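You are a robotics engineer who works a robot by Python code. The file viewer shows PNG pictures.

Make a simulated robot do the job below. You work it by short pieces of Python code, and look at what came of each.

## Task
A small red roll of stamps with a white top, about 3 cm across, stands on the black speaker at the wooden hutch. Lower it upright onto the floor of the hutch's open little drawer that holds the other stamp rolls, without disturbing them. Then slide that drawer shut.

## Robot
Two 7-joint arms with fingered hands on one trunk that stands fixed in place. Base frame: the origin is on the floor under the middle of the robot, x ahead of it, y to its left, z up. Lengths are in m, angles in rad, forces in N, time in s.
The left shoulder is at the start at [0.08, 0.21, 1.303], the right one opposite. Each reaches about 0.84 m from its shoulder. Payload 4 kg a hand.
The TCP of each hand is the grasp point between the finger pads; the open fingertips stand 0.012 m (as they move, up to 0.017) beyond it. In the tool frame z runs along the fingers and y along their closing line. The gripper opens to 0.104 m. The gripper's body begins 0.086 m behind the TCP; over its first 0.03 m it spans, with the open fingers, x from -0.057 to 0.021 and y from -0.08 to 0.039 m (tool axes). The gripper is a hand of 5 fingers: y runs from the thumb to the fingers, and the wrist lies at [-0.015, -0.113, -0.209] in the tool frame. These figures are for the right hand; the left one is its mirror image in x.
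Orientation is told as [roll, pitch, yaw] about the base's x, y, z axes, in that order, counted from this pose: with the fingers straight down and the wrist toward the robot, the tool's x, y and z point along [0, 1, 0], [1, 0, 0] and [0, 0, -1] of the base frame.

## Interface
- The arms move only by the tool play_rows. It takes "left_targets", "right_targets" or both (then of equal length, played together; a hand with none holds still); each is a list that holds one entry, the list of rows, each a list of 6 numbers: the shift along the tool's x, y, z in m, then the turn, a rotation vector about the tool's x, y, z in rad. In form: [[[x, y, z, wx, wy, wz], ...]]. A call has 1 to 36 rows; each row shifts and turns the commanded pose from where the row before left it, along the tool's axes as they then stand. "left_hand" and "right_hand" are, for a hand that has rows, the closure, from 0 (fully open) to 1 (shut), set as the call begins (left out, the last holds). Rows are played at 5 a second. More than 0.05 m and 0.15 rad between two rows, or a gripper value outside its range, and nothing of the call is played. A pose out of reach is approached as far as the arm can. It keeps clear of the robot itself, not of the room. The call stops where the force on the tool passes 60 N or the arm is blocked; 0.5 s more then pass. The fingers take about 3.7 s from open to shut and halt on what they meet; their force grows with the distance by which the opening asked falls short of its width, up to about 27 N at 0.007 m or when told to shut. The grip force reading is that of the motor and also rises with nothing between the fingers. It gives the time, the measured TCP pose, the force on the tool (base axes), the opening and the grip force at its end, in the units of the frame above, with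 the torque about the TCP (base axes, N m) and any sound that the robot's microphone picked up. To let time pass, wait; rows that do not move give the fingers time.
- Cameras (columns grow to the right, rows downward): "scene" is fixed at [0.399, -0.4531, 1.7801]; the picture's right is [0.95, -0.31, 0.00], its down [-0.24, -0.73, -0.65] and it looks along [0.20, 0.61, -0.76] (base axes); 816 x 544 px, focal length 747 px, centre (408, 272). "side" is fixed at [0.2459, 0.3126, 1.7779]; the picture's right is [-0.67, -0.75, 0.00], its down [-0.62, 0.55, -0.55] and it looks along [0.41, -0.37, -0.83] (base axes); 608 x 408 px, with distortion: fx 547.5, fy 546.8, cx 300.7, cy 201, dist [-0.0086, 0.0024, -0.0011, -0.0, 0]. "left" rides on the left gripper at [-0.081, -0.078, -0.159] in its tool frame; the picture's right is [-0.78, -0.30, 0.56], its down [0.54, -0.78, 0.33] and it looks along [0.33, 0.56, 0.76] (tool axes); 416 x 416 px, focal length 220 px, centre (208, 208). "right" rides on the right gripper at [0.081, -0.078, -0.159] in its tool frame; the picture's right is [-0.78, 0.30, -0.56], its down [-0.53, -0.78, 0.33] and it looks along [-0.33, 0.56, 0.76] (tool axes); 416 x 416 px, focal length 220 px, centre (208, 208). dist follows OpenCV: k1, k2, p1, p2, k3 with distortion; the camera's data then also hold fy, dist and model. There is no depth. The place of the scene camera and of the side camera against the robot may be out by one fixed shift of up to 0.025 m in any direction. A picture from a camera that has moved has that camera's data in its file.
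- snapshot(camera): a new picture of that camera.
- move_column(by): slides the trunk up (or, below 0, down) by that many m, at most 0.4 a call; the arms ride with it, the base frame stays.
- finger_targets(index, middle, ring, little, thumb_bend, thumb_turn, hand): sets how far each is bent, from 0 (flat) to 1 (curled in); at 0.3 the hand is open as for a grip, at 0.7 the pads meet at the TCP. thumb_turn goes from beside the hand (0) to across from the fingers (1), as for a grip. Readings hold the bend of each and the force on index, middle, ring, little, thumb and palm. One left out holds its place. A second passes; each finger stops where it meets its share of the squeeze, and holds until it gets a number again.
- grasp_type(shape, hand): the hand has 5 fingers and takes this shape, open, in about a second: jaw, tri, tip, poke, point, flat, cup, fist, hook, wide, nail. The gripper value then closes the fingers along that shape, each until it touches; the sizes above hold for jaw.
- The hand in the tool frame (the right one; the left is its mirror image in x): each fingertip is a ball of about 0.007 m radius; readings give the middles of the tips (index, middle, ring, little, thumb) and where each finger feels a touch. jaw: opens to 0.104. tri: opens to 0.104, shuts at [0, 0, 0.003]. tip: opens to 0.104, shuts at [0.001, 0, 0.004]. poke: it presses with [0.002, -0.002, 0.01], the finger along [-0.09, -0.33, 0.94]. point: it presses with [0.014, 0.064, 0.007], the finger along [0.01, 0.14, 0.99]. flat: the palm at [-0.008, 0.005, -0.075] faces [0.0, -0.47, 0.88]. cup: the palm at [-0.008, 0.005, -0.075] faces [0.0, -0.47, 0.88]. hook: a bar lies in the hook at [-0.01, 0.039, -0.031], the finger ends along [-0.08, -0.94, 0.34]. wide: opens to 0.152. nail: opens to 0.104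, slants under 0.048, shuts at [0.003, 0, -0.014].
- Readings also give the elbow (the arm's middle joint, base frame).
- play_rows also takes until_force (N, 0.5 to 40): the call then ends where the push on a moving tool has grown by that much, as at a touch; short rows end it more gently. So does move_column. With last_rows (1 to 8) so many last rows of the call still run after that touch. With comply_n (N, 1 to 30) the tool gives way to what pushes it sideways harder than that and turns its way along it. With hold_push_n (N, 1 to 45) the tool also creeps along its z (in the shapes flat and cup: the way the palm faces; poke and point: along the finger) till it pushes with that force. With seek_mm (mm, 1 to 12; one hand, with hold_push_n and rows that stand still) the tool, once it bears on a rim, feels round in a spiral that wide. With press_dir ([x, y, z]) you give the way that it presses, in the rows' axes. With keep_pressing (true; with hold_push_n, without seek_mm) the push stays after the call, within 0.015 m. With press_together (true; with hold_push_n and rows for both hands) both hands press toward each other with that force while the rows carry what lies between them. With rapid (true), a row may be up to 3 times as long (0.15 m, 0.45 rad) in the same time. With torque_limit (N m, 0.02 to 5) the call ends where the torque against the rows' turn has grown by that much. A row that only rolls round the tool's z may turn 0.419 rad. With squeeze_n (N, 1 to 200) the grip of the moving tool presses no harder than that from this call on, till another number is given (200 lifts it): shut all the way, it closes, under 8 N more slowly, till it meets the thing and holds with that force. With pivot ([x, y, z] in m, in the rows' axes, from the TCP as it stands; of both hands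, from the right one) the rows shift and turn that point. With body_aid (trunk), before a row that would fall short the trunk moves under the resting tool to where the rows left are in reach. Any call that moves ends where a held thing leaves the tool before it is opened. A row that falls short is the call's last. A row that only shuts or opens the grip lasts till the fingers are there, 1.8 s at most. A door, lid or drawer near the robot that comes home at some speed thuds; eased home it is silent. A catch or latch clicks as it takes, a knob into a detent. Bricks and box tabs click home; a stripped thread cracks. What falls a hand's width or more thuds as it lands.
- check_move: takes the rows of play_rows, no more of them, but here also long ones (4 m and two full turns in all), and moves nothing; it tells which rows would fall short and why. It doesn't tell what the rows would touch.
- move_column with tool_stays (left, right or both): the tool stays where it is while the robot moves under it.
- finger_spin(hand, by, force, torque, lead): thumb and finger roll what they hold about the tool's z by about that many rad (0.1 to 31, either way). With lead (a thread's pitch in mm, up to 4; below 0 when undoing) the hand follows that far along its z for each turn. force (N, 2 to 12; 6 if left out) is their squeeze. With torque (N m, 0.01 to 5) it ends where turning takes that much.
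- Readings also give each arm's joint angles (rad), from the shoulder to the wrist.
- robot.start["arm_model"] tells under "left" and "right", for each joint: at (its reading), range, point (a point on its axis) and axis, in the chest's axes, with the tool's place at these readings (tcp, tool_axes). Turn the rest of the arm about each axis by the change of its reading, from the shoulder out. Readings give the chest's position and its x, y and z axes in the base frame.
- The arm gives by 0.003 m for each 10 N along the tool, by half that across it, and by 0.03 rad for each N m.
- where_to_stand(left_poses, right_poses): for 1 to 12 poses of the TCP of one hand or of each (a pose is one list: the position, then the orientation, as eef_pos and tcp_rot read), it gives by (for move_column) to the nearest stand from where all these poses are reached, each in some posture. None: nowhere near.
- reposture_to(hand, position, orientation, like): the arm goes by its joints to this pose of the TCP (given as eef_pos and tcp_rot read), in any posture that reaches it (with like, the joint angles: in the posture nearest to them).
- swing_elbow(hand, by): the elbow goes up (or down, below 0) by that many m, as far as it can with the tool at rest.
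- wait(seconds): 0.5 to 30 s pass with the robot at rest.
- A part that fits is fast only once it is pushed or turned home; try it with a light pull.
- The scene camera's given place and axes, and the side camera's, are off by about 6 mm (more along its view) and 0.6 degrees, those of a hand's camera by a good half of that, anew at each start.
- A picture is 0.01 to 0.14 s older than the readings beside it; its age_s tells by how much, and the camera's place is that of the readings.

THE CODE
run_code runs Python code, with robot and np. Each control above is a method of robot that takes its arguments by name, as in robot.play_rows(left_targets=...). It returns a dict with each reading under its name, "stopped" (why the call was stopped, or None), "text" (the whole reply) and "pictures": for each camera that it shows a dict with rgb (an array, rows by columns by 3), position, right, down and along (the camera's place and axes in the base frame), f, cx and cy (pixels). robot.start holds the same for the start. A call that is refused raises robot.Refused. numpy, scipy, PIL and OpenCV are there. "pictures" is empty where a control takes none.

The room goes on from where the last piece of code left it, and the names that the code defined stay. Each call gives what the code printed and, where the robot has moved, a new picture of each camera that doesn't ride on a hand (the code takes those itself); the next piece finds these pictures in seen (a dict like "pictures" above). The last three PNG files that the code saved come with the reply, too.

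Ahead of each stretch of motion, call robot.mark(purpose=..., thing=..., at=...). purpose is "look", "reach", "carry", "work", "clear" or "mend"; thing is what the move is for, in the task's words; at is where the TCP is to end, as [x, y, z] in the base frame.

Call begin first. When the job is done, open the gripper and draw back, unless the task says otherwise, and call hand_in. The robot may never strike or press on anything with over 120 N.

Request:
begin()

```text
The code runs in /workdir/runs/start0.
time_s: 0.0
left_eef_pos: [0.4219, 0.2087, 1.3054]
left_tcp_rot: [0.002, 0.002, -0.001]
left_wrist_force: [-0.8, -0.8, -0.7]
left_torque: [-0.03, -0.02, -0.01]
left_finger_gap: 0.1034
left_finger_force: 0.1
left_shape: jaw
left_bend: [0.3, 0.3, 0.3, 0.3, 0.3, 0.97]
left_finger forces: [0.1, 0.0, 0.1, 0.0, 0.0, 0.1]
left_fingertips: [[-0.006, 0.0582, 0.003], [0.0108, 0.0596, 0.0038], [0.0272, 0.0599, -0.0003], [0.0428, 0.0569, -0.0193], [0.0003, -0.0598, 0.0021]]
left_joint angles: [0.923, 1.721, -0.74, 1.927, 1.442, -1.943, 0.916]
left_elbow: [0.2491, 0.453, 1.3327]
right_eef_pos: [0.5604, -0.2503, 1.2391]
right_tcp_rot: [0.0, 0.002, 0.0]
right_wrist_force: [0.3, -0.3, 0.5]
right_torque: [-0.01, 0.01, -0.01]
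right_finger_gap: 0.1037
right_finger_force: 0.1
right_shape: jaw
right_bend: [0.3, 0.3, 0.3, 0.3, 0.3, 0.97]
right_finger forces: [0.0, 0.0, 0.0, 0.1, 0.0, 0.0]
right_fingertips: [[0.0059, 0.0581, 0.0029], [-0.0116, 0.059, 0.0053], [-0.0278, 0.059, -0.0001], [-0.0435, 0.0575, -0.0188], [0.0002, -0.0587, 0.0018]]
right_joint angles: [0.653, 1.344, -0.688, 1.571, 0.831, -1.859, 0.429]
right_elbow: [0.3009, -0.3985, 1.2177]
trunk travel left (down, up): [-0.678, 0.162]
chest position: [0.0034, 0.0006, 1.3035]
chest axes: [[1.0, -0.0004, -0.0027], [0.0004, 1.0, -0.0001], [0.0027, 0.0001, 1.0]]
at 0 s; pictures: scene, side
```

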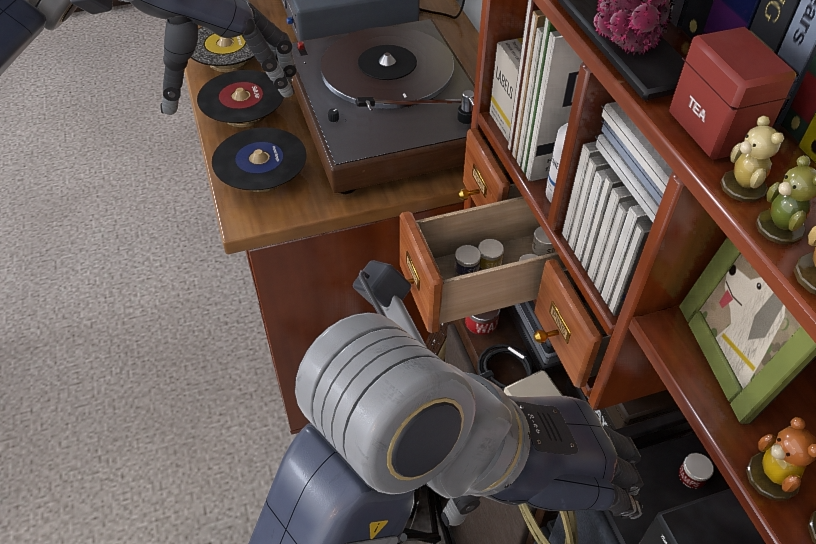

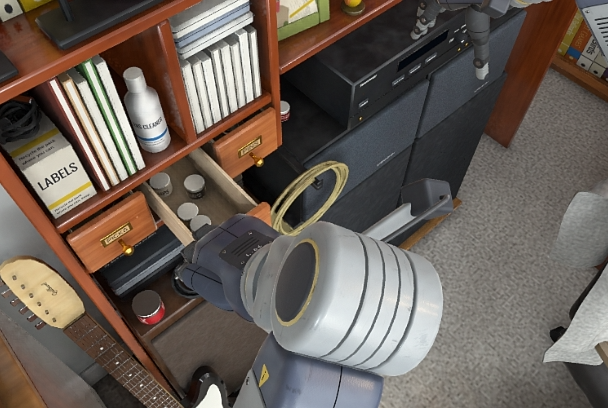

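```python
from PIL import Image
import cv2, json
st=robot.start
print(st.keys())
for k,v in st['pictures'].items():
    print(k,{a:b for a,b in v.items() if a!='rgb'})
print(st['arm_model'])
def save(p,name,scale=1,crop=None):
    im=Image.fromarray(p['rgb'] if isinstance(p,dict) else p)
    if crop: im=im.crop(crop)
    if scale!=1: im=im.resize((int(im.width*scale),int(im.height*scale)),Image.LANCZOS)
    im.save(name)
r=robot.snapshot(camera='right'); l=robot.snapshot(camera='left')
print(r['text'])
R0=r['pictures']['right']; L0=l['pictures']['left']
S0=st['pictures']['scene']; D0=st['pictures']['side']
save(R0,'r.png',2); save(L0,'l.png',2); save(S0,'s.png',2)
```

```text
dict_keys(['stopped', 'text', 'time_s', 'left_eef_pos', 'left_tcp_rot', 'left_wrist_force', 'left_torque', 'left_finger_gap', 'left_finger_force', 'left_shape', 'left_bend', 'left_finger forces', 'left_fingertips', 'left_joint angles', 'left_elbow', 'right_eef_pos', 'right_tcp_rot', 'right_wrist_force', 'right_torque', 'right_finger_gap', 'right_finger_force', 'right_shape', 'right_bend', 'right_finger forces', 'right_fingertips', 'right_joint angles', 'right_elbow', 'trunk travel left (down, up)', 'chest position', 'chest axes', 'pictures', 'arm_model'])
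scene {'position': array([ 0.399 , -0.4531,  1.7801]), 'right': array([ 0.9506, -0.3103,  0.    ]), 'down': array([-0.237 , -0.726 , -0.6456]), 'along': array([ 0.2003,  0.6137, -0.7637]), 'f': 747.3, 'cx': 408.0, 'cy': 272.0, 'age_s': 0.088}
right {'position': array([ 0.4834, -0.1678,  1.3978]), 'right': array([ 0.296 , -0.7767,  0.556 ]), 'down': array([-0.7773, -0.5341, -0.3324]), 'along': array([ 0.5551, -0.3338, -0.7619]), 'f': 220.2, 'cx': 208.0, 'cy': 208.0, 'age_s': 0.072}
left {'position': array([0.3439, 0.1272, 1.4624]), 'right': array([-0.2976, -0.7761, -0.5559]), 'down': array([-0.7771,  0.5352, -0.3312]), 'along': array([ 0.5546,  0.3334, -0.7624]), 'f': 220.2, 'cx': 208.0, 'cy': 208.0, 'age_s': 0.091}
side {'position': array([0.2459, 0.3126, 1.7779]), 'right': array([-0.6652, -0.7466,  0.    ]), 'down': array([-0.6219,  0.5541, -0.5534]), 'along': array([ 0.4132, -0.3682, -0.8329]), 'f': 547.5, 'cx': 300.7, 'cy': 201.0, 'fy': 546.8, 'dist': array([-0.0086,  0.0024, -0.0011, -0.    ,  0.    ]), 'model': 'radial', 'age_s': 0.085}
{'left': {'at': [0.9231, 1.72124, -0.74072, 1.92772, 1.44129, -1.94255, 0.91682], 'range': [[-1.8675, 1.8675], [-1.15192, 2.16421], [-2.56563, 2.56563], [0.03491, 2.56563], [-2.86234, 2.86234], [-2.00713, 2.00713], [-3.00197, 3.00197]], 'point': [[0.0763, 0.2099, 0.0703], [0.0764, 0.2099, 0.0003], [0.1301, 0.2809, 0.014], [0.2459, 0.4564, 0.0312], [0.2537, 0.3741, 0.0839], [0.3009, 0.2232, 0.2128], [0.3432, 0.2232, 0.157]], 'axis': [[-0.0027, -0.0001, 1.0], [0.7975, -0.6033, 0.0021], [-0.5961, -0.7885, -0.1515], [0.6514, -0.3646, -0.6654], [-0.2316, 0.7396, -0.632], [-0.6323, -0.6081, -0.48], [-0.6046, 0.0001, 0.7965]], 'slides': [False, False, False, False, False, False, False], 'tcp': [0.4151, 0.2082, 0.004], 'tool_axes': [[0.0003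, 1.0, 0.0001], [1.0, -0.0003, 0.0035], [0.0035, 0.0001, -1.0]]}, 'right': {'at': [0.65328, 1.3439, -0.68818, 1.57062, 0.83147, -1.85878, 0.429], 'range': [[-1.8675, 1.8675], [-1.15192, 2.16421], [-2.56563, 2.56563], [0.03491, 2.56563], [-2.86234, 2.86234], [-2.00713, 2.00713], [-3.00197, 3.00197]], 'point': [[0.0763, -0.2101, 0.0703], [0.0764, -0.2101, 0.0003], [0.1461, -0.2634, -0.0198], [0.2983, -0.3957, -0.0817], [0.333, -0.3456, -0.0048], [0.4395, -0.2642, 0.149], [0.4819, -0.2642, 0.0933]], 'axis': [[0.0027, 0.0001, -1.0], [-0.6077, -0.7941, -0.0017], [0.7744, -0.5921, -0.2229], [-0.3576, -0.7003, 0.6179], [0.5221, 0.3987, 0.754], [0.3312, -0.9094, 0.2515], [0.6053, 0.0004, -0.796]], 'slides': [False, False, False, False, False, False, False], 'tcp': [0.5539, -0.2492, -0.0597], 'tool_axes': [[-0.0001, 1.0, 0.0004], [1.0, 0.0001, 0.0044], [0.0044, 0.0004, -1.0]]}}
taken
at 0 s; pictures: r.png, l.png, s.png
```

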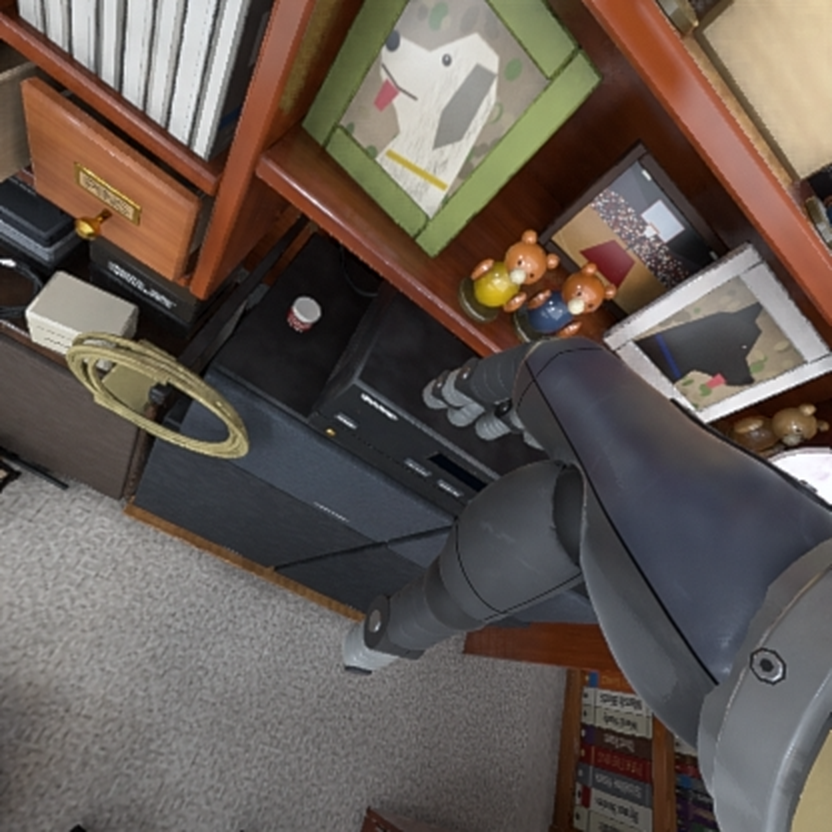

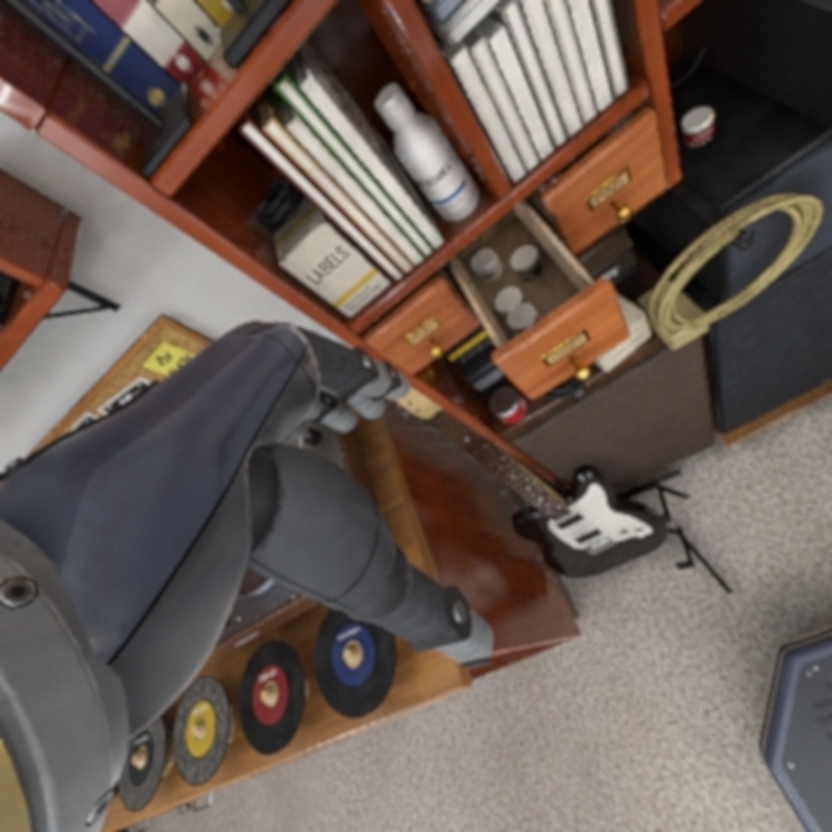

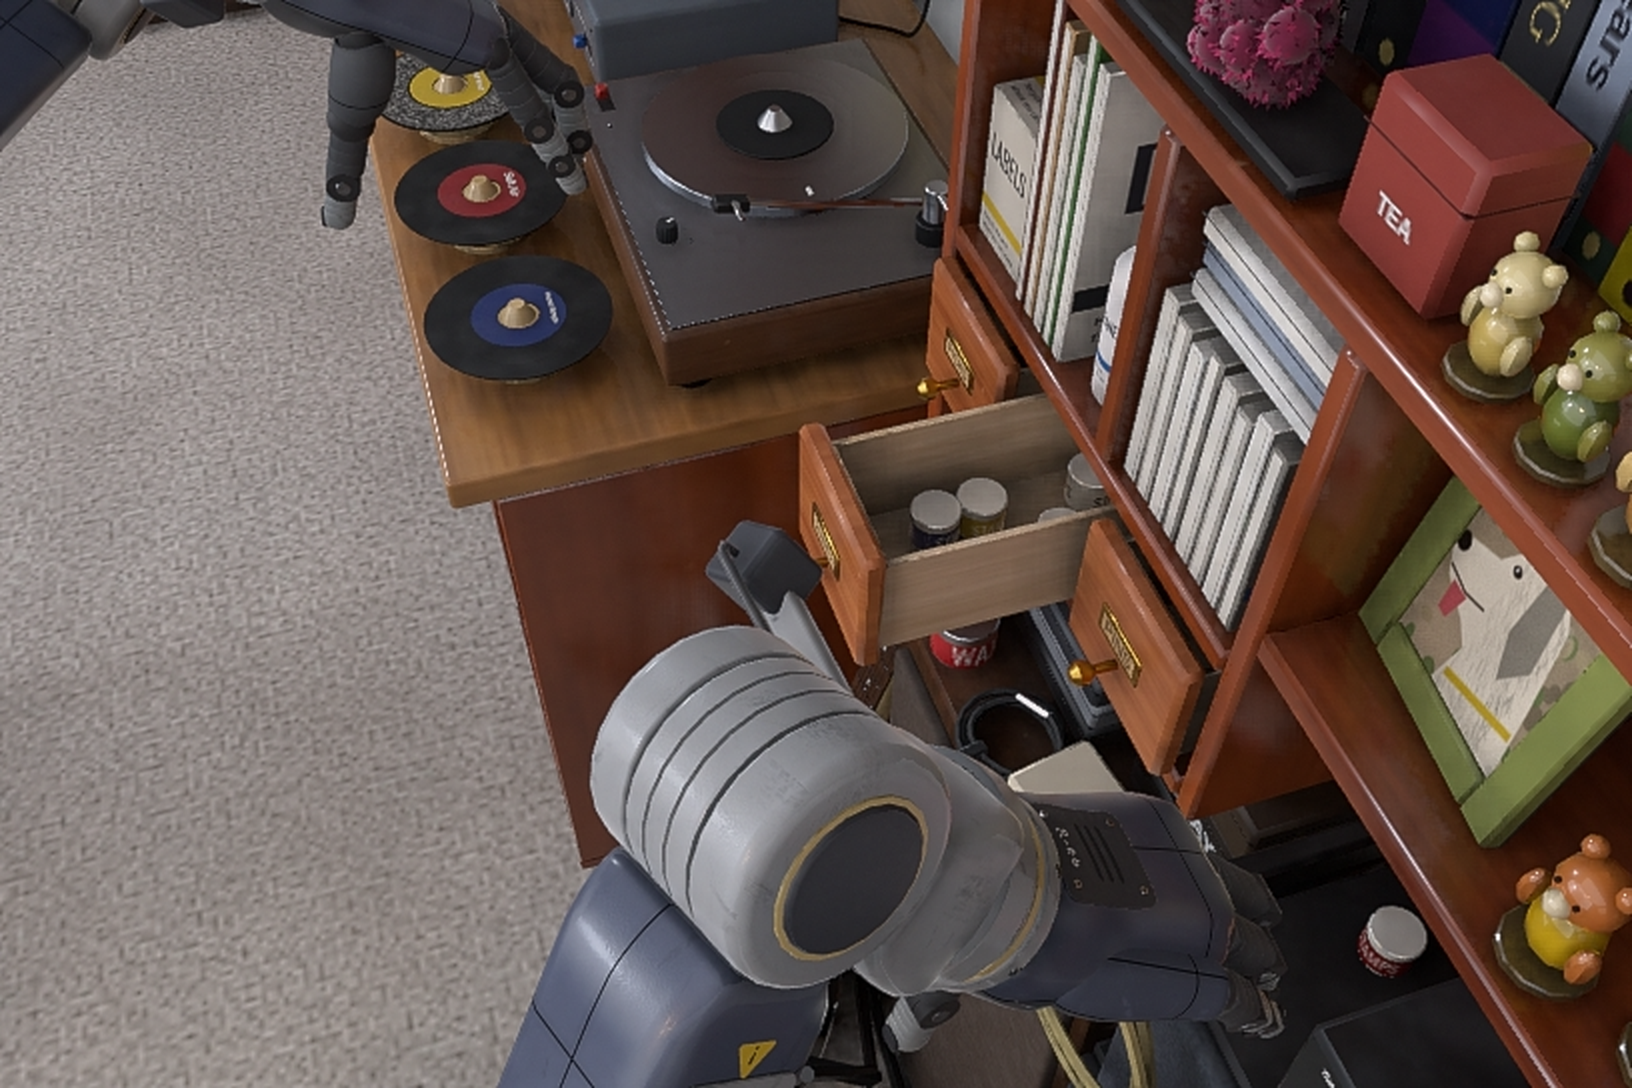

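```python
from PIL import ImageDraw
def grid(p,name,crop,scale,step=10,pts=None,gamma=1):
    a=p['rgb'] if isinstance(p,dict) else p
    if gamma!=1: a=(255*(a/255.)**gamma).astype(np.uint8)
    im=Image.fromarray(a).crop(crop)
    im=im.resize((int(im.width*scale),int(im.height*scale)),Image.BICUBIC)
    d=ImageDraw.Draw(im)
    x0,y0,x1,y1=crop
    for x in range((x0//step+1)*step,x1,step):
        X=(x-x0+.5)*scale; d.line([X,0,X,8],fill=(0,255,0)); d.text((X+2,8),str(x),fill=(0,255,0))
        for y in range((y0//step+1)*step,y1,step):
            Y=(y-y0+.5)*scale; d.point([(X,Y),(X+1,Y),(X,Y+1),(X-1,Y),(X,Y-1)],fill=(0,255,0))
    for y in range((y0//step+1)*step,y1,step):
        Y=(y-y0+.5)*scale; d.line([0,Y,8,Y],fill=(0,255,0)); d.text((10,Y-5),str(y),fill=(0,255,0))
    if pts is not None:
        for (u,v) in pts:
            X=(u-x0+.5)*scale;Y=(v-y0+.5)*scale
            d.ellipse([X-3,Y-3,X+3,Y+3],outline=(0,255,255))
    im.save(name)
grid(S0,'a.png',(380,110,640,420),4,20)
grid(D0,'b.png',(50,70,370,330),4,20)
grid(L0,'c.png',(165,20,416,230),5,20)
```

```text
at 0 s; pictures: a.png, b.png, c.png
```

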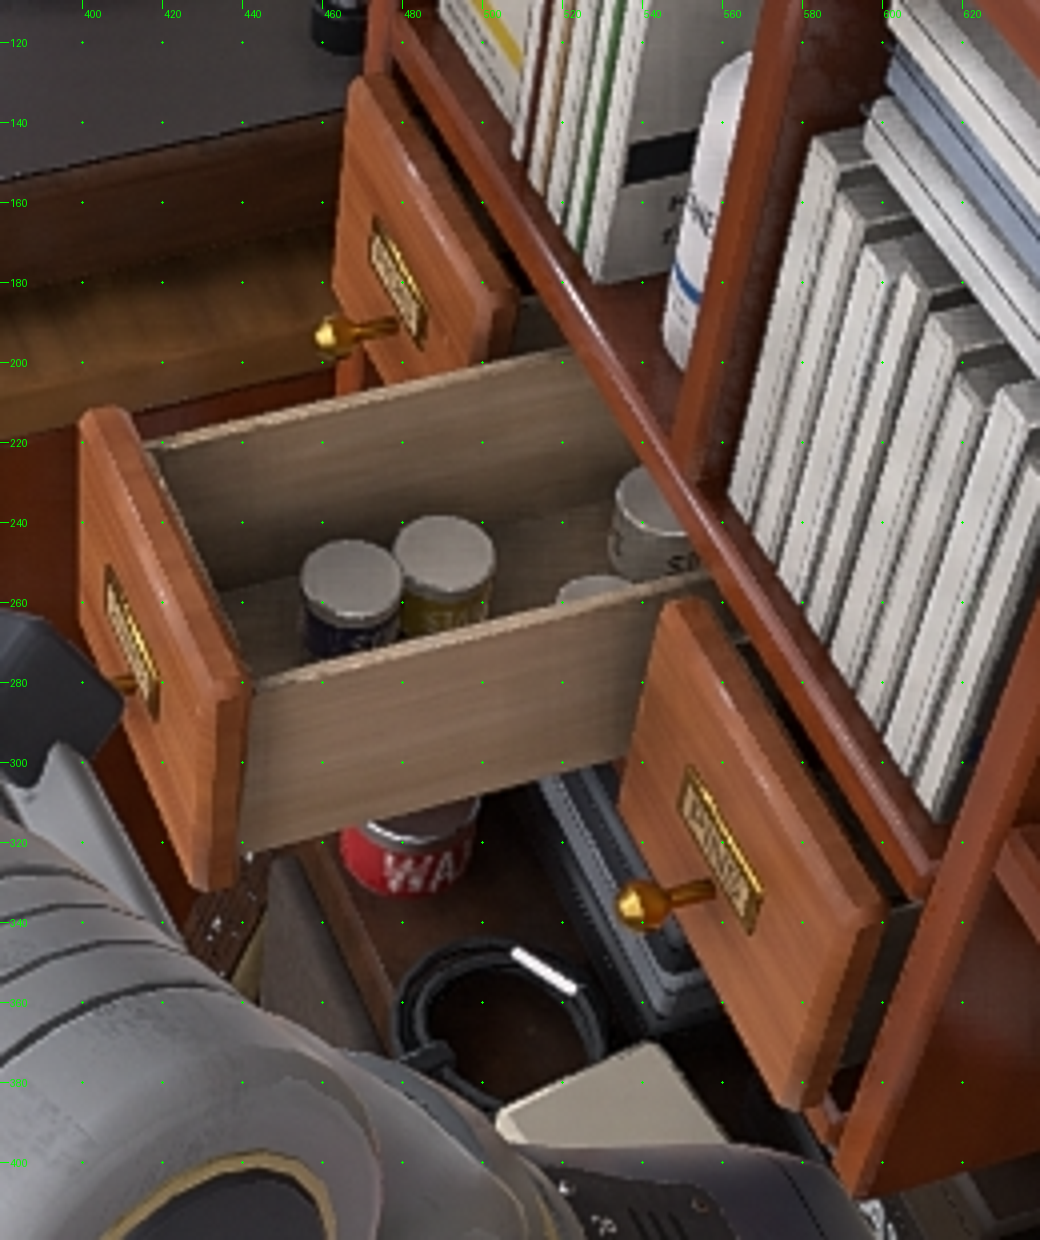

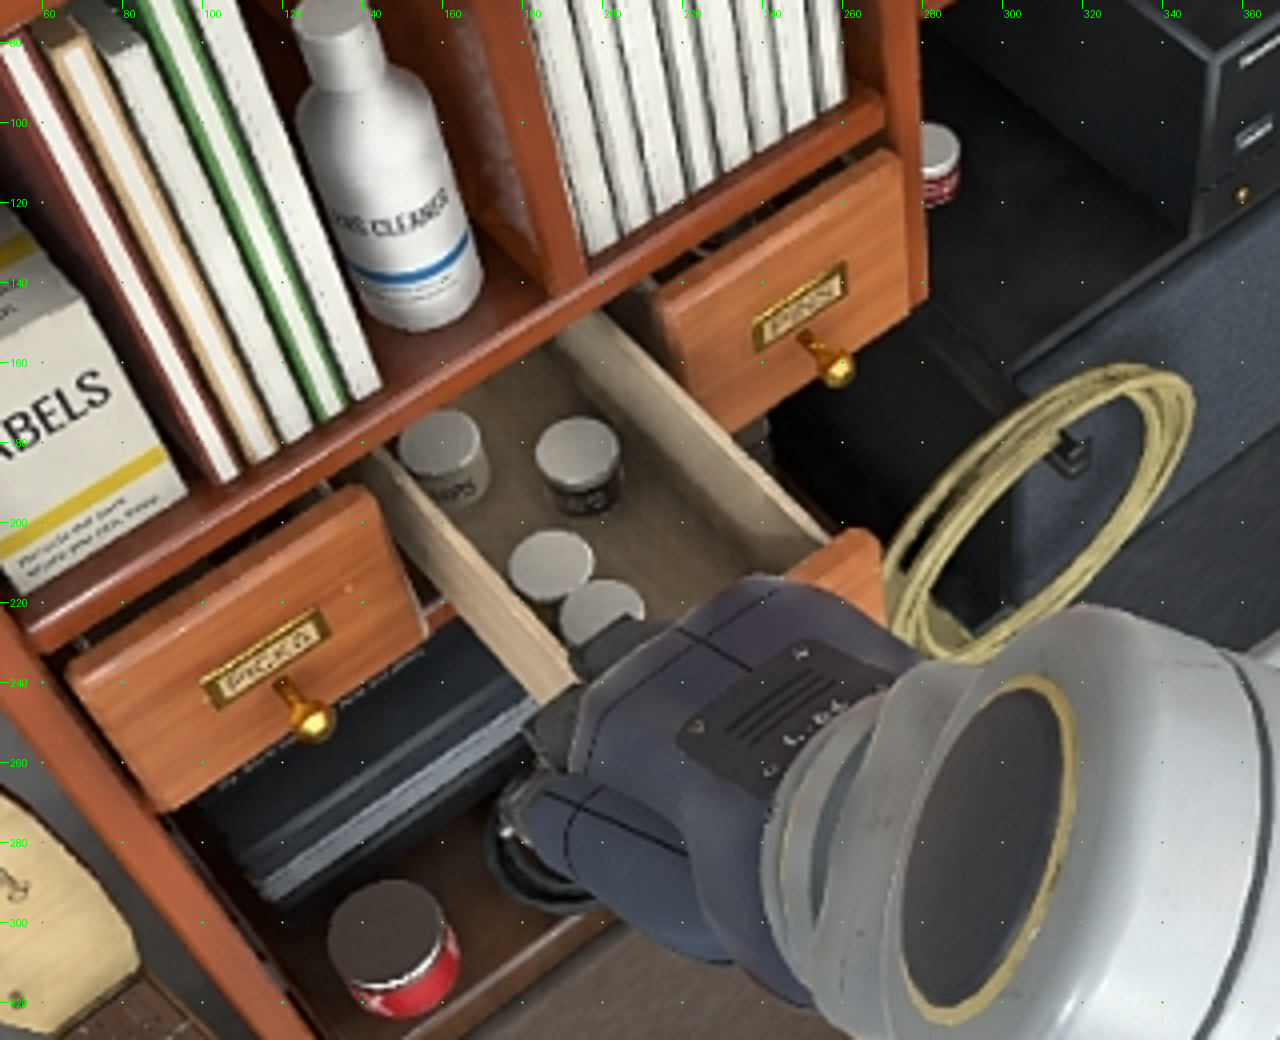

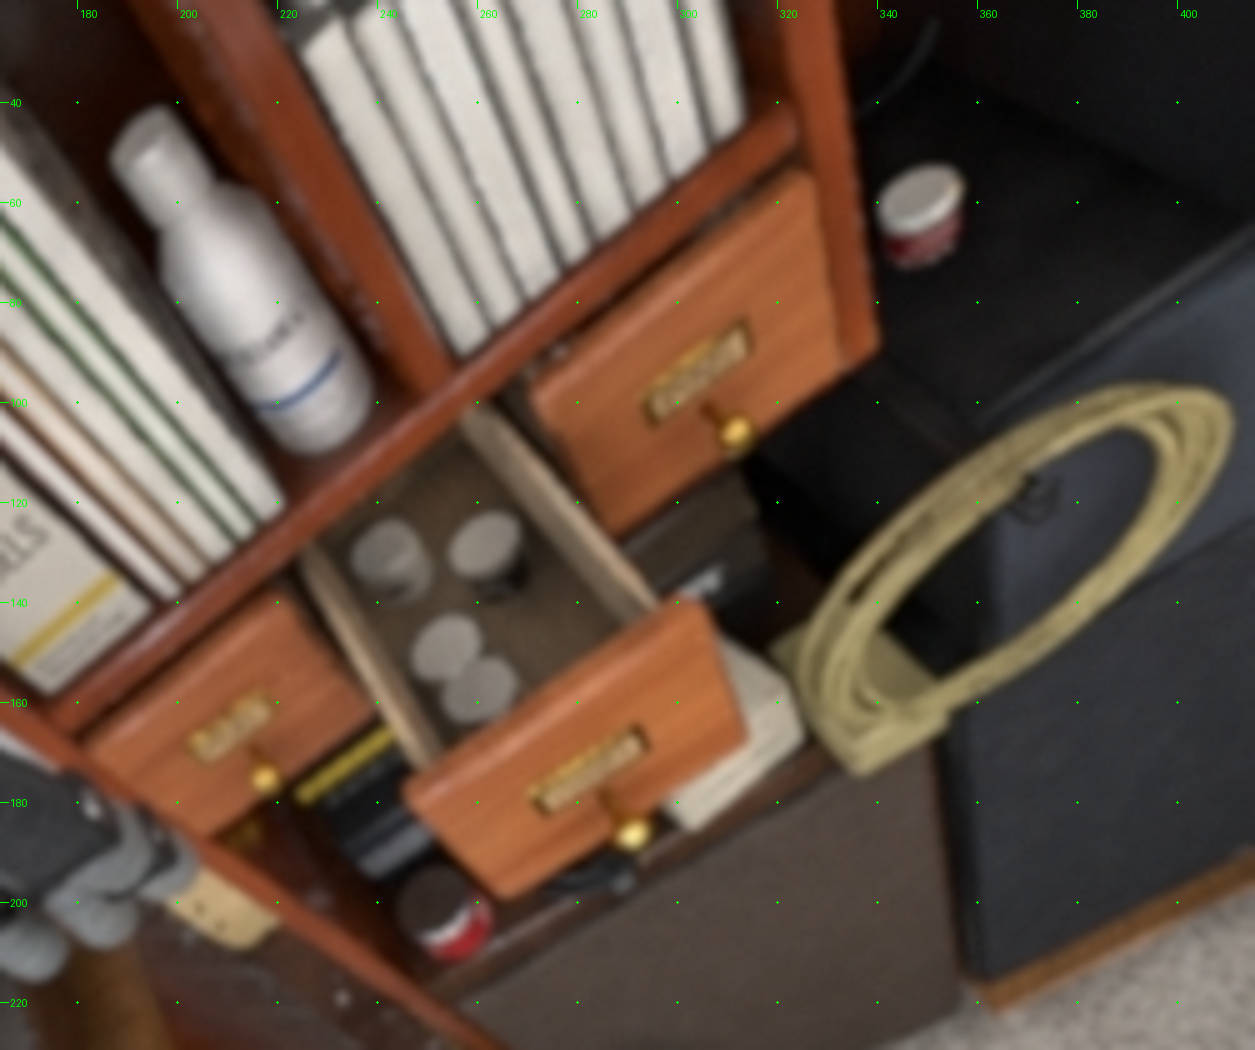

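```python
grid(R0,'a.png',(0,20,260,260),5,20,gamma=.7)
grid(S0,'b.png',(570,280,816,544),4.5,20,gamma=.7)
grid(D0,'c.png',(240,0,540,240),4,20,gamma=.7)
```

```text
at 0 s; pictures: a.png, b.png, c.png
```

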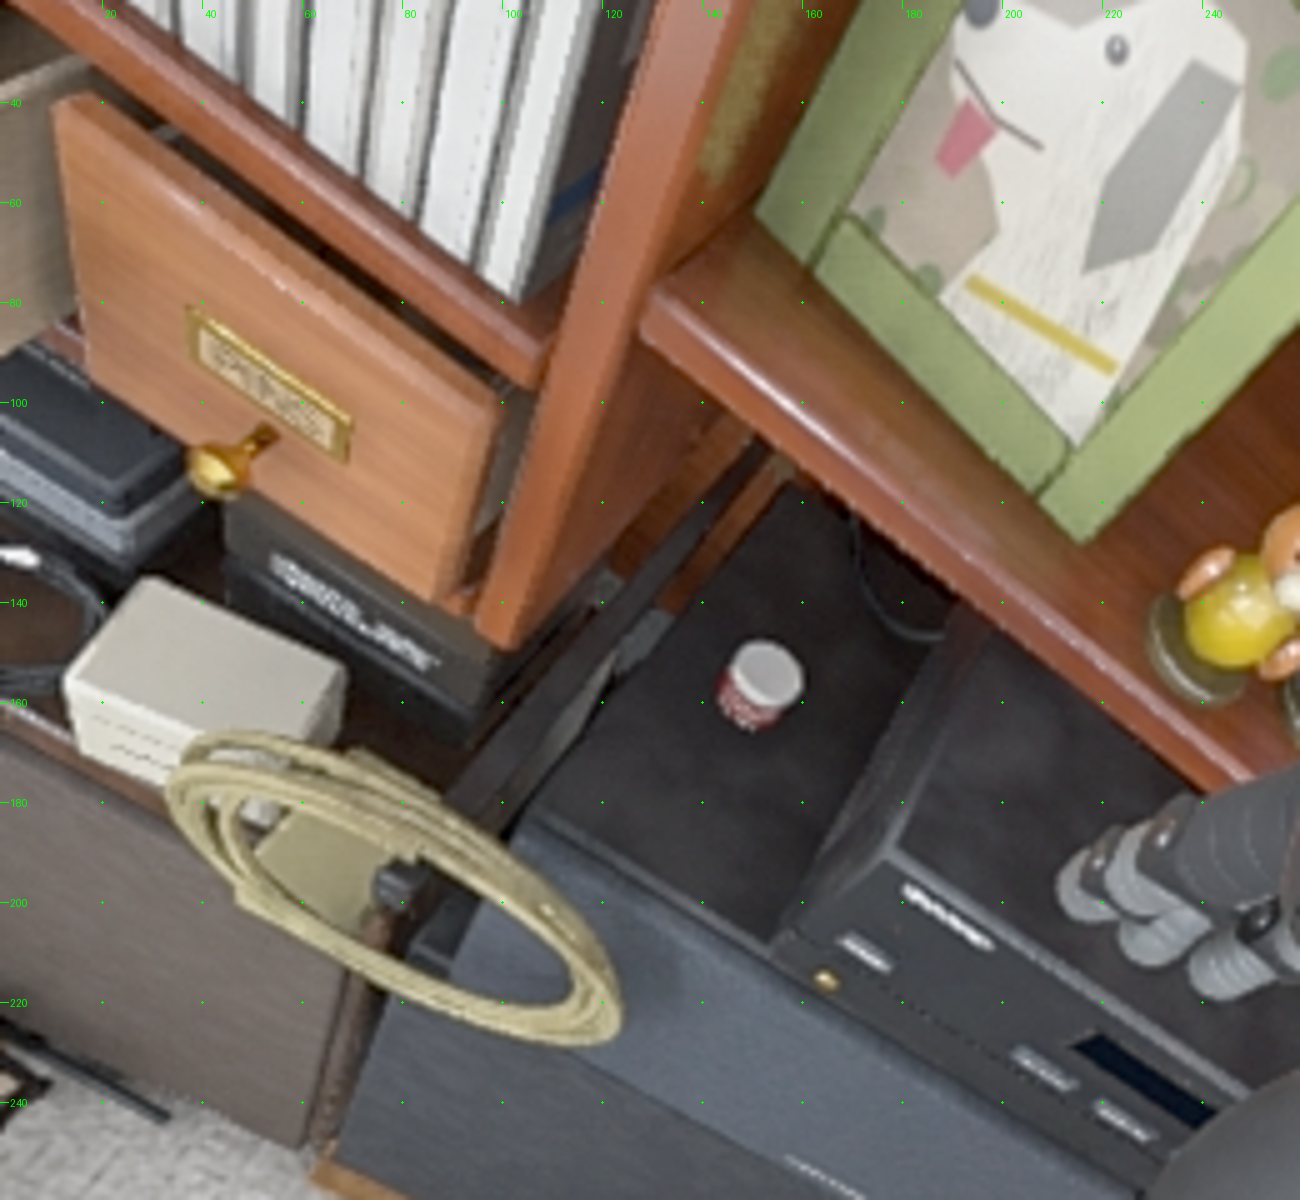

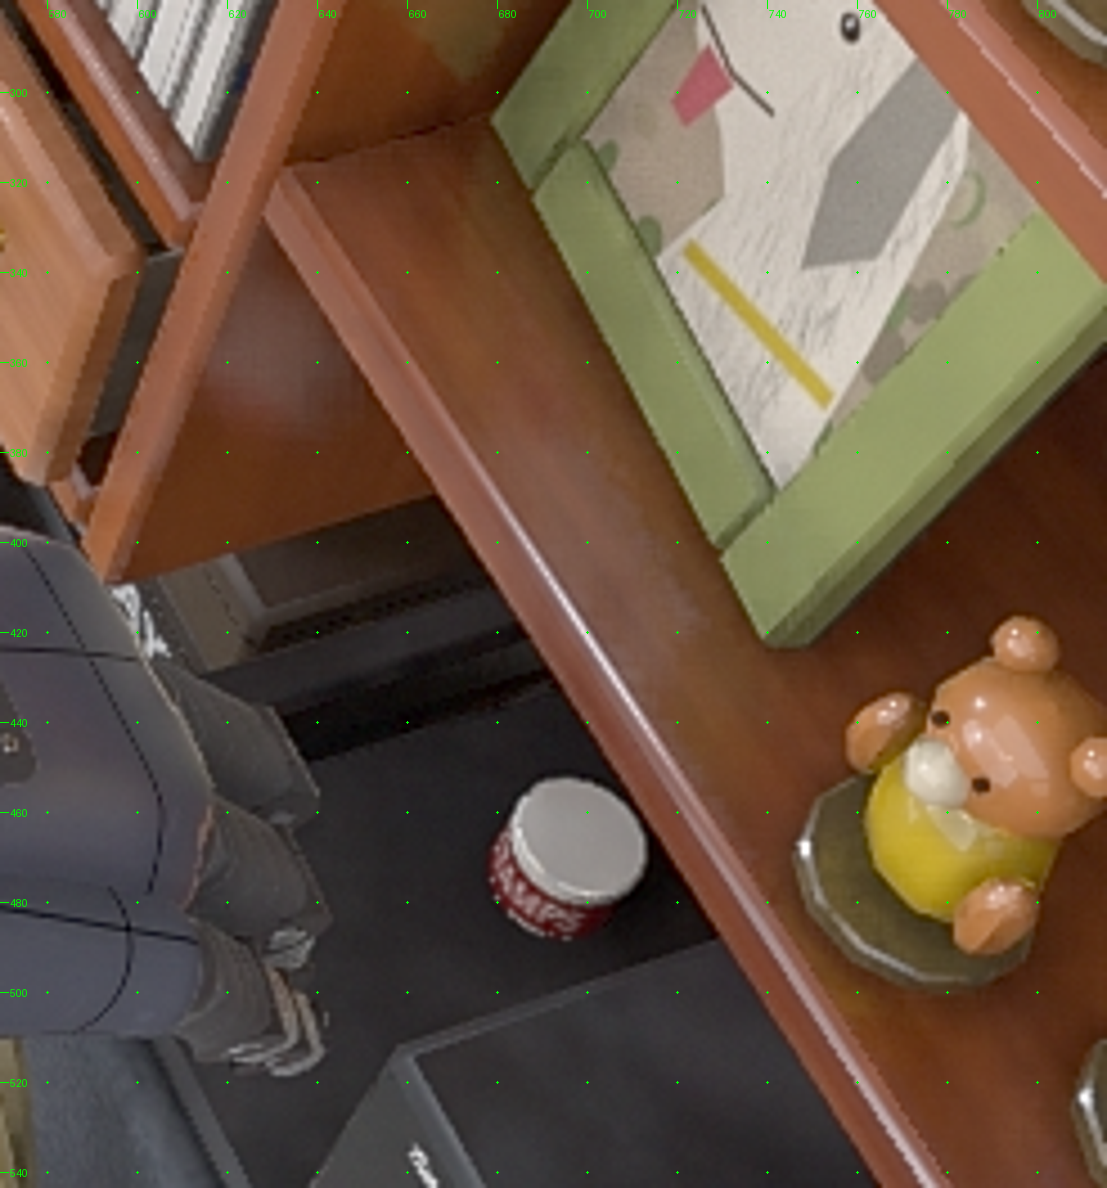

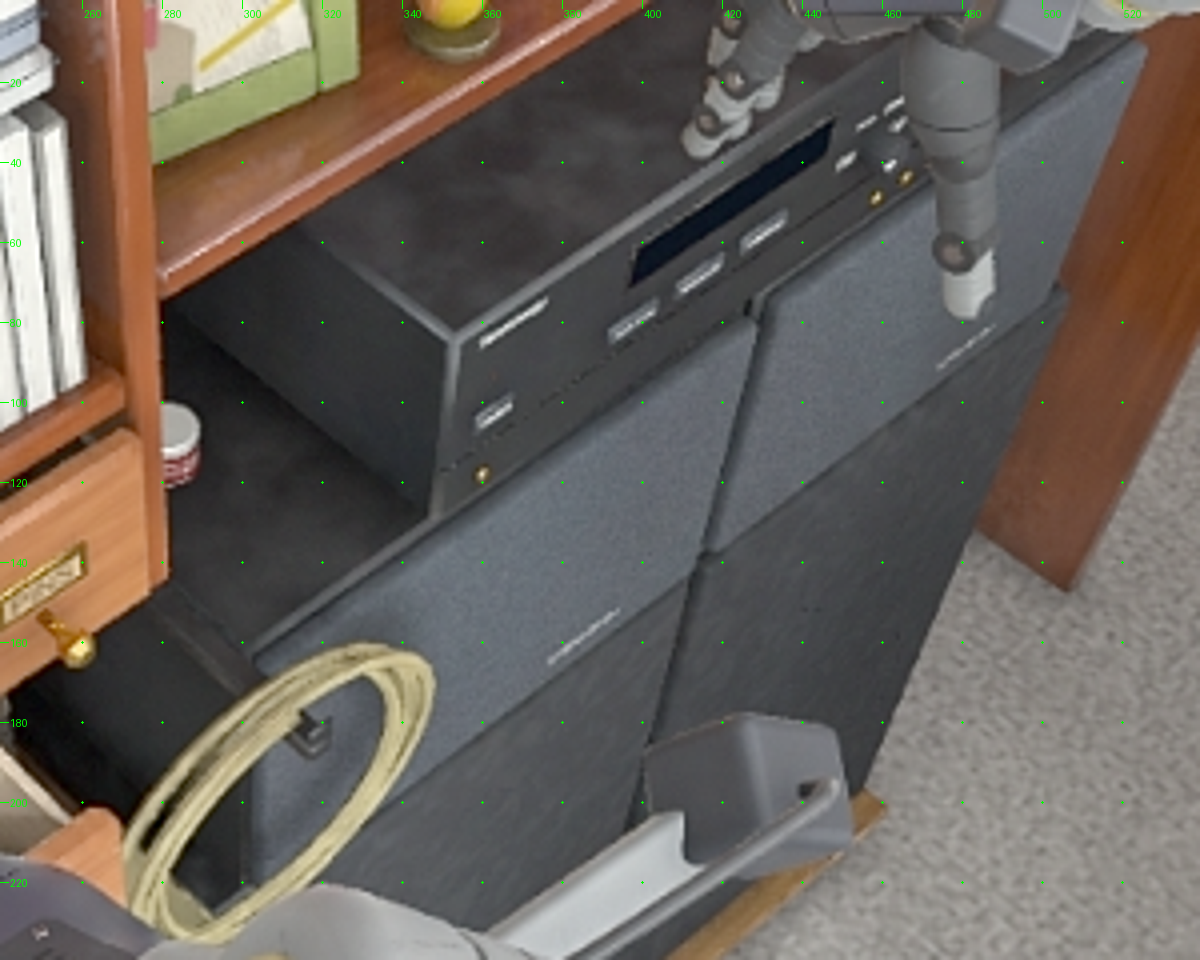

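```python
from scipy.spatial.transform import Rotation as Rot
from scipy.optimize import least_squares
np.set_printoptions(precision=4,suppress=True,linewidth=150)
class Cam:
    def __init__(s,p,d=None):
        s.p=p; s.rgb=p['rgb']
        M=np.array([p['right'],p['down'],p['along']]).T
        U,_,Vt=np.linalg.svd(M); M=U@Vt
        s.t=np.array(p['position'],float)
        if d is not None:
            s.t=s.t+M@d[:3]; M=M@Rot.from_rotvec(d[3:6]).as_matrix()
        s.M=M; s.fx=p['f']; s.fy=p.get('fy',p['f']); s.cx=p['cx']-.5; s.cy=p['cy']-.5
        s.dist=np.array(p.get('dist',np.zeros(5)),float)
    def proj(s,X):
        X=np.asarray(X,float); c=(X-s.t)@s.M
        x=c[...,0]/c[...,2]; y=c[...,1]/c[...,2]; k1,k2,p1,p2,k3=s.dist
        r2=x*x+y*y; k=1+k1*r2+k2*r2*r2
        xd=x*k+2*p1*x*y+p2*(r2+2*x*x); yd=y*k+p1*(r2+2*y*y)+2*p2*x*y
        return np.stack([s.fx*xd+s.cx,s.fy*yd+s.cy],-1)
    def ray(s,uv):
        K=np.array([[s.fx,0,s.cx],[0,s.fy,s.cy],[0,0,1.]])
        n=cv2.undistortPoints(np.array([[uv]],float),K,s.dist)[0,0]
        d=s.M@np.array([n[0],n[1],1]); return d/np.linalg.norm(d)
    def atz(s,uv,z):
        d=s.ray(uv); return s.t+d*(z-s.t[2])/d[2]
    def atplane(s,uv,p0,n):
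        d=s.ray(uv); n=np.array(n); return s.t+d*((np.array(p0)-s.t)@n)/(d@n)
def tri(obs):
    A=np.zeros((3,3));b=np.zeros(3)
    for c,uv in obs:
        d=c.ray(uv);P=np.eye(3)-np.outer(d,d);A+=P;b+=P@c.t
    X=np.linalg.solve(A,b)
    return X,[np.round(c.proj(X)-uv,1) for c,uv in obs]
PICS={'S':(S0,'scene'),'D':(D0,'side'),'L':(L0,'left'),'R':(R0,'right')}
OBS={
'roll':dict(S=(697.9,465.3),R=(152.9,153.9),L=(348.7,58.9),D=(282.5,105.8)),
'knobR':dict(S=(540.3,335.8),D=(258.5,161.5),L=(311.9,106.1),R=(43.3,113.1)),
'knobL':dict(S=(463.8,193.5),D=(127.5,249.5),L=(217.5,175.3)),
'A':dict(S=(467.5,254),D=(200,222.8),L=(260.5,157.5)),
'B':dict(S=(490.8,247.8),D=(187.5,210.8),L=(253.9,149.1)),
'C':dict(D=(159.5,180),L=(241.7,129.9),S=(545.3,233.8)),
'Dk':dict(D=(194,182.3),L=(261.7,128.3),S=(530.5,262.5)),
'jack':dict(D=(360.3,118),R=(164.7,215.5)),
'ampc':dict(D=(353.3,83.8),R=(177.5,189.5),S=(659.1,513.3)),
'divb':dict(S=(595.5,408.8),R=(101.5,149.1),D=(281.5,144),L=(340.3,88.7)),
'eye':dict(S=(758.4,285.5),R=(222.9,29.3)),
'collar':dict(S=(722.8,333.9),R=(193.1,75.9),D=(289.5,16.3)),
'labR':dict(S=(559.5,322),D=(249.5,145.8),L=(303.9,93.9),R=(53.5,96.5)),
'labL':dict(S=(479,180.3),D=(116,234),L=(210.5,165.1)),
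'labM':dict(S=(412.5,270.3),L=(282.1,173.5)),
}
C0={k:Cam(v[0]) for k,v in PICS.items()}
for n,o in OBS.items():
    print(n,*tri([(C0[k],uv) for k,uv in o.items()]))
R_ref=np.array([[0,1,0],[1,0,0],[0,0,-1.]]).T
def rpy2R(r): return Rot.from_euler('xyz',r).as_matrix()@R_ref
def R2rpy(R): return Rot.from_matrix(R@R_ref.T).as_euler('xyz')
def tipsW(r,h): return np.array(r[h+'_eef_pos'])+np.array(r[h+'_fingertips'])@rpy2R(r[h+'_tcp_rot']).T
tl=tipsW(st,'left');tr=tipsW(st,'right')
grid(S0,'a.png',(140,30,320,130),6,20,pts=C0['S'].proj(tl))
grid(S0,'b.png',(420,420,660,544),5,20,pts=C0['S'].proj(tr))
grid(D0,'c.png',(390,0,520,100),8,20,pts=C0['D'].proj(tr))
```

```text
roll [ 0.8542 -0.1777  0.9477] [array([-0.7, -2.3]), array([1.6, 0.4]), array([ 1.1, -0.8]), array([-1.1,  1.9])]
knobR [ 0.7112 -0.008   1.0475] [array([-0.4, -1. ]), array([-0.1,  1.6]), array([ 0.5, -0.8]), array([ 1.4, -0.1])]
knobL [0.7107 0.2468 1.0504] [array([ 0.1, -1. ]), array([-0.3,  2.2]), array([ 0.7, -1.2])]
A [0.675  0.1375 1.0521] [array([ 0.7, -1.1]), array([0.1, 2.1]), array([ 0.6, -1.1])]
B [0.7079 0.1391 1.0508] [array([ 0.3, -0.9]), array([-0.4,  1.7]), array([ 0.7, -1. ])]
C [0.7861 0.1388 1.0513] [array([-0.1,  2. ]), array([ 0.2, -1.2]), array([ 0.3, -0.4])]
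Dk [0.7465 0.0988 1.0509] [array([-0.3,  1.3]), array([ 0.5, -0.9]), array([ 0.2, -0.5])]
jack [ 0.7164 -0.2676  0.9628] [array([0.4, 0.5]), array([ 0.3, -0.5])]
ampc [ 0.7287 -0.248   1.0574] [array([-0.1,  1.4]), array([ 1.7, -0.1]), array([-0.7, -1.2])]
divb [ 0.7527 -0.0914  0.9902] [array([-1.2, -0.9]), array([1.5, 0.3]), array([-0.5,  0.9]), array([ 0.2, -0.4])]
eye [ 0.8202 -0.1553  1.2711] [array([0. , 0.3]), array([-0. , -0.3])]
collar [ 0.8025 -0.1587  1.2099] [array([-1.9,  0.5]), array([ 2.5, -0.7]), array([-0.8,  1.4])]
labR [ 0.7333 -0.0083  1.068 ] [array([ 0.1, -1.8]), array([-0.2,  1.8]), array([ 1. , -0.6]), array([ 1.5, -0. ])]
labL [0.7327 0.2467 1.0702] [array([ 0.5, -1.5]), array([-0.1,  1.6]), array([ 0.8, -0.6])]
labM [0.5942 0.1213 1.0669] [array([ 0.9, -1.1]), array([0.7, 0.5])]
at 0 s; pictures: a.png, b.png, c.png
```

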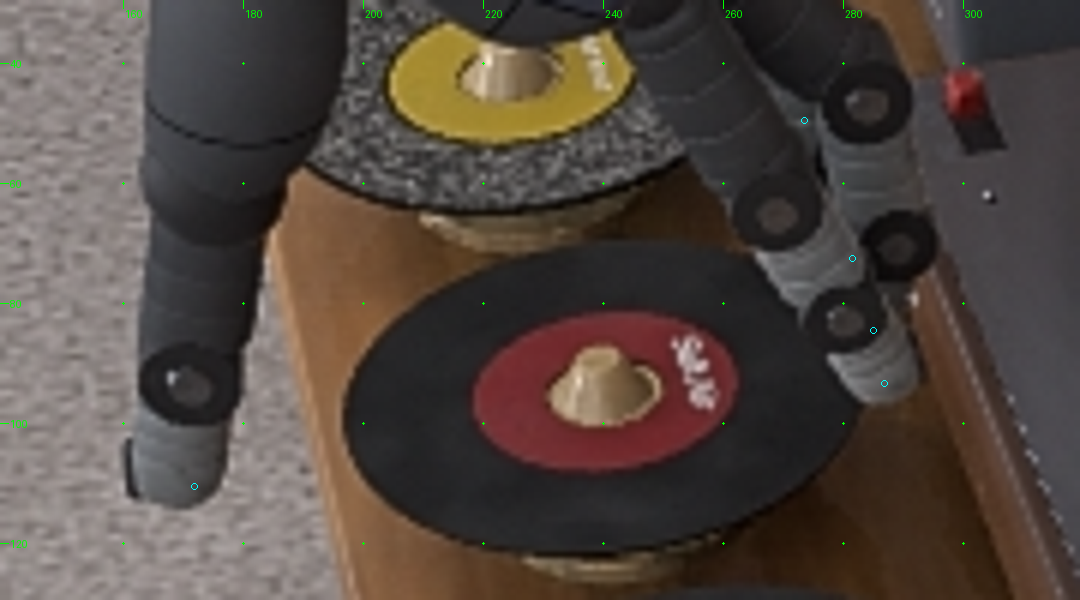

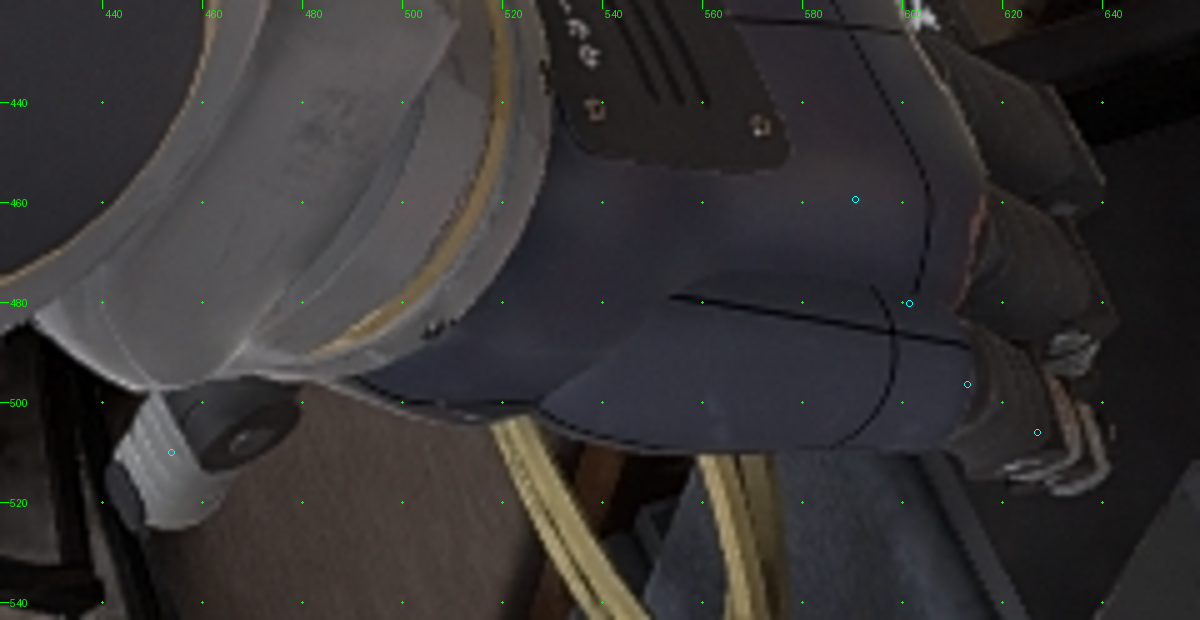

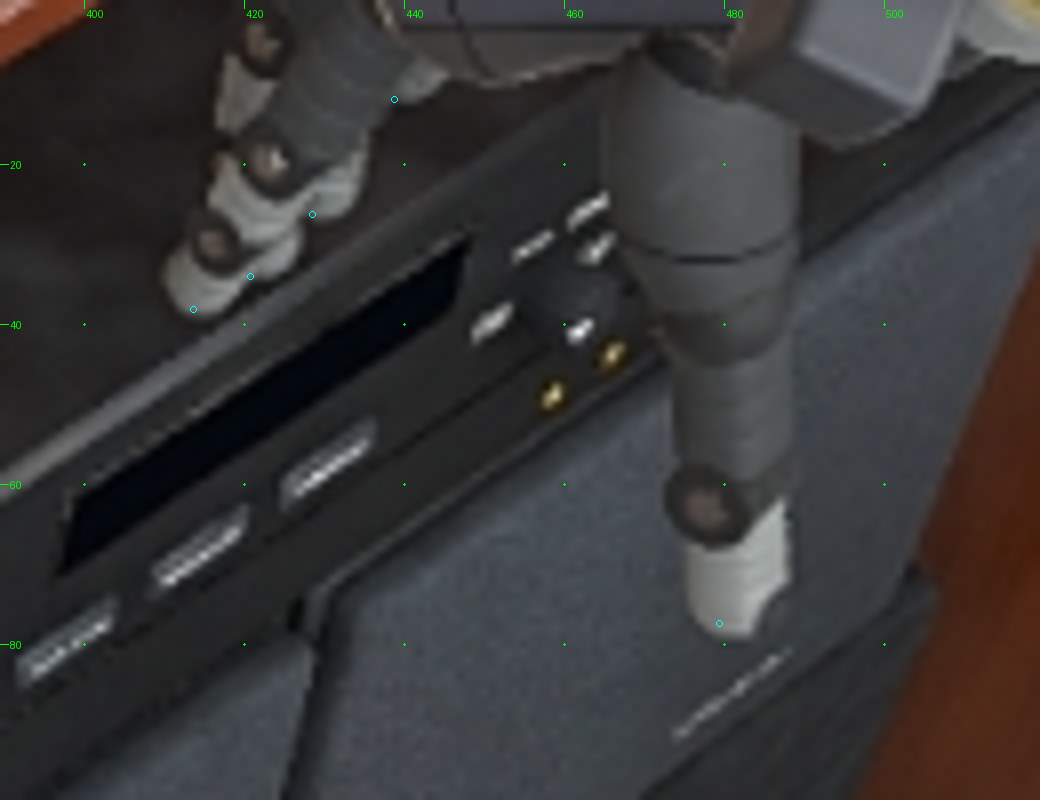

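```python
grid(R0,'a.png',(150,150,310,350),6,20,pts=C0['R'].proj(tr))
grid(L0,'b.png',(110,150,270,350),6,20,pts=C0['L'].proj(tl))
print(C0['R'].proj(tr),C0['L'].proj(tl),C0['S'].proj(tl),C0['S'].proj(tr),C0['D'].proj(tr))
```

```text
[[216.9209 197.3162]
 [228.4777 206.6465]
 [243.078  213.1181]
 [266.483  216.6239]
 [180.1799 321.9184]] [[197.5446 195.2299]
 [185.3551 203.4106]
 [171.2606 210.2358]
 [147.7852 214.6651]
 [234.4721 321.811 ]] [[286.9626  93.3414]
 [285.0216  84.5312]
 [281.6328  72.5062]
 [273.5885  49.626 ]
 [171.9066 110.6356]] [[590.5436 459.3324]
 [601.4137 480.2963]
 [612.9086 496.4432]
 [626.9227 506.0638]
 [453.7619 510.0423]] [[413.6638  38.2134]
 [420.767   34.0086]
 [428.6007  26.3403]
 [438.8027  11.8819]
 [479.4064  77.4307]]
at 0 s; pictures: a.png, b.png
```

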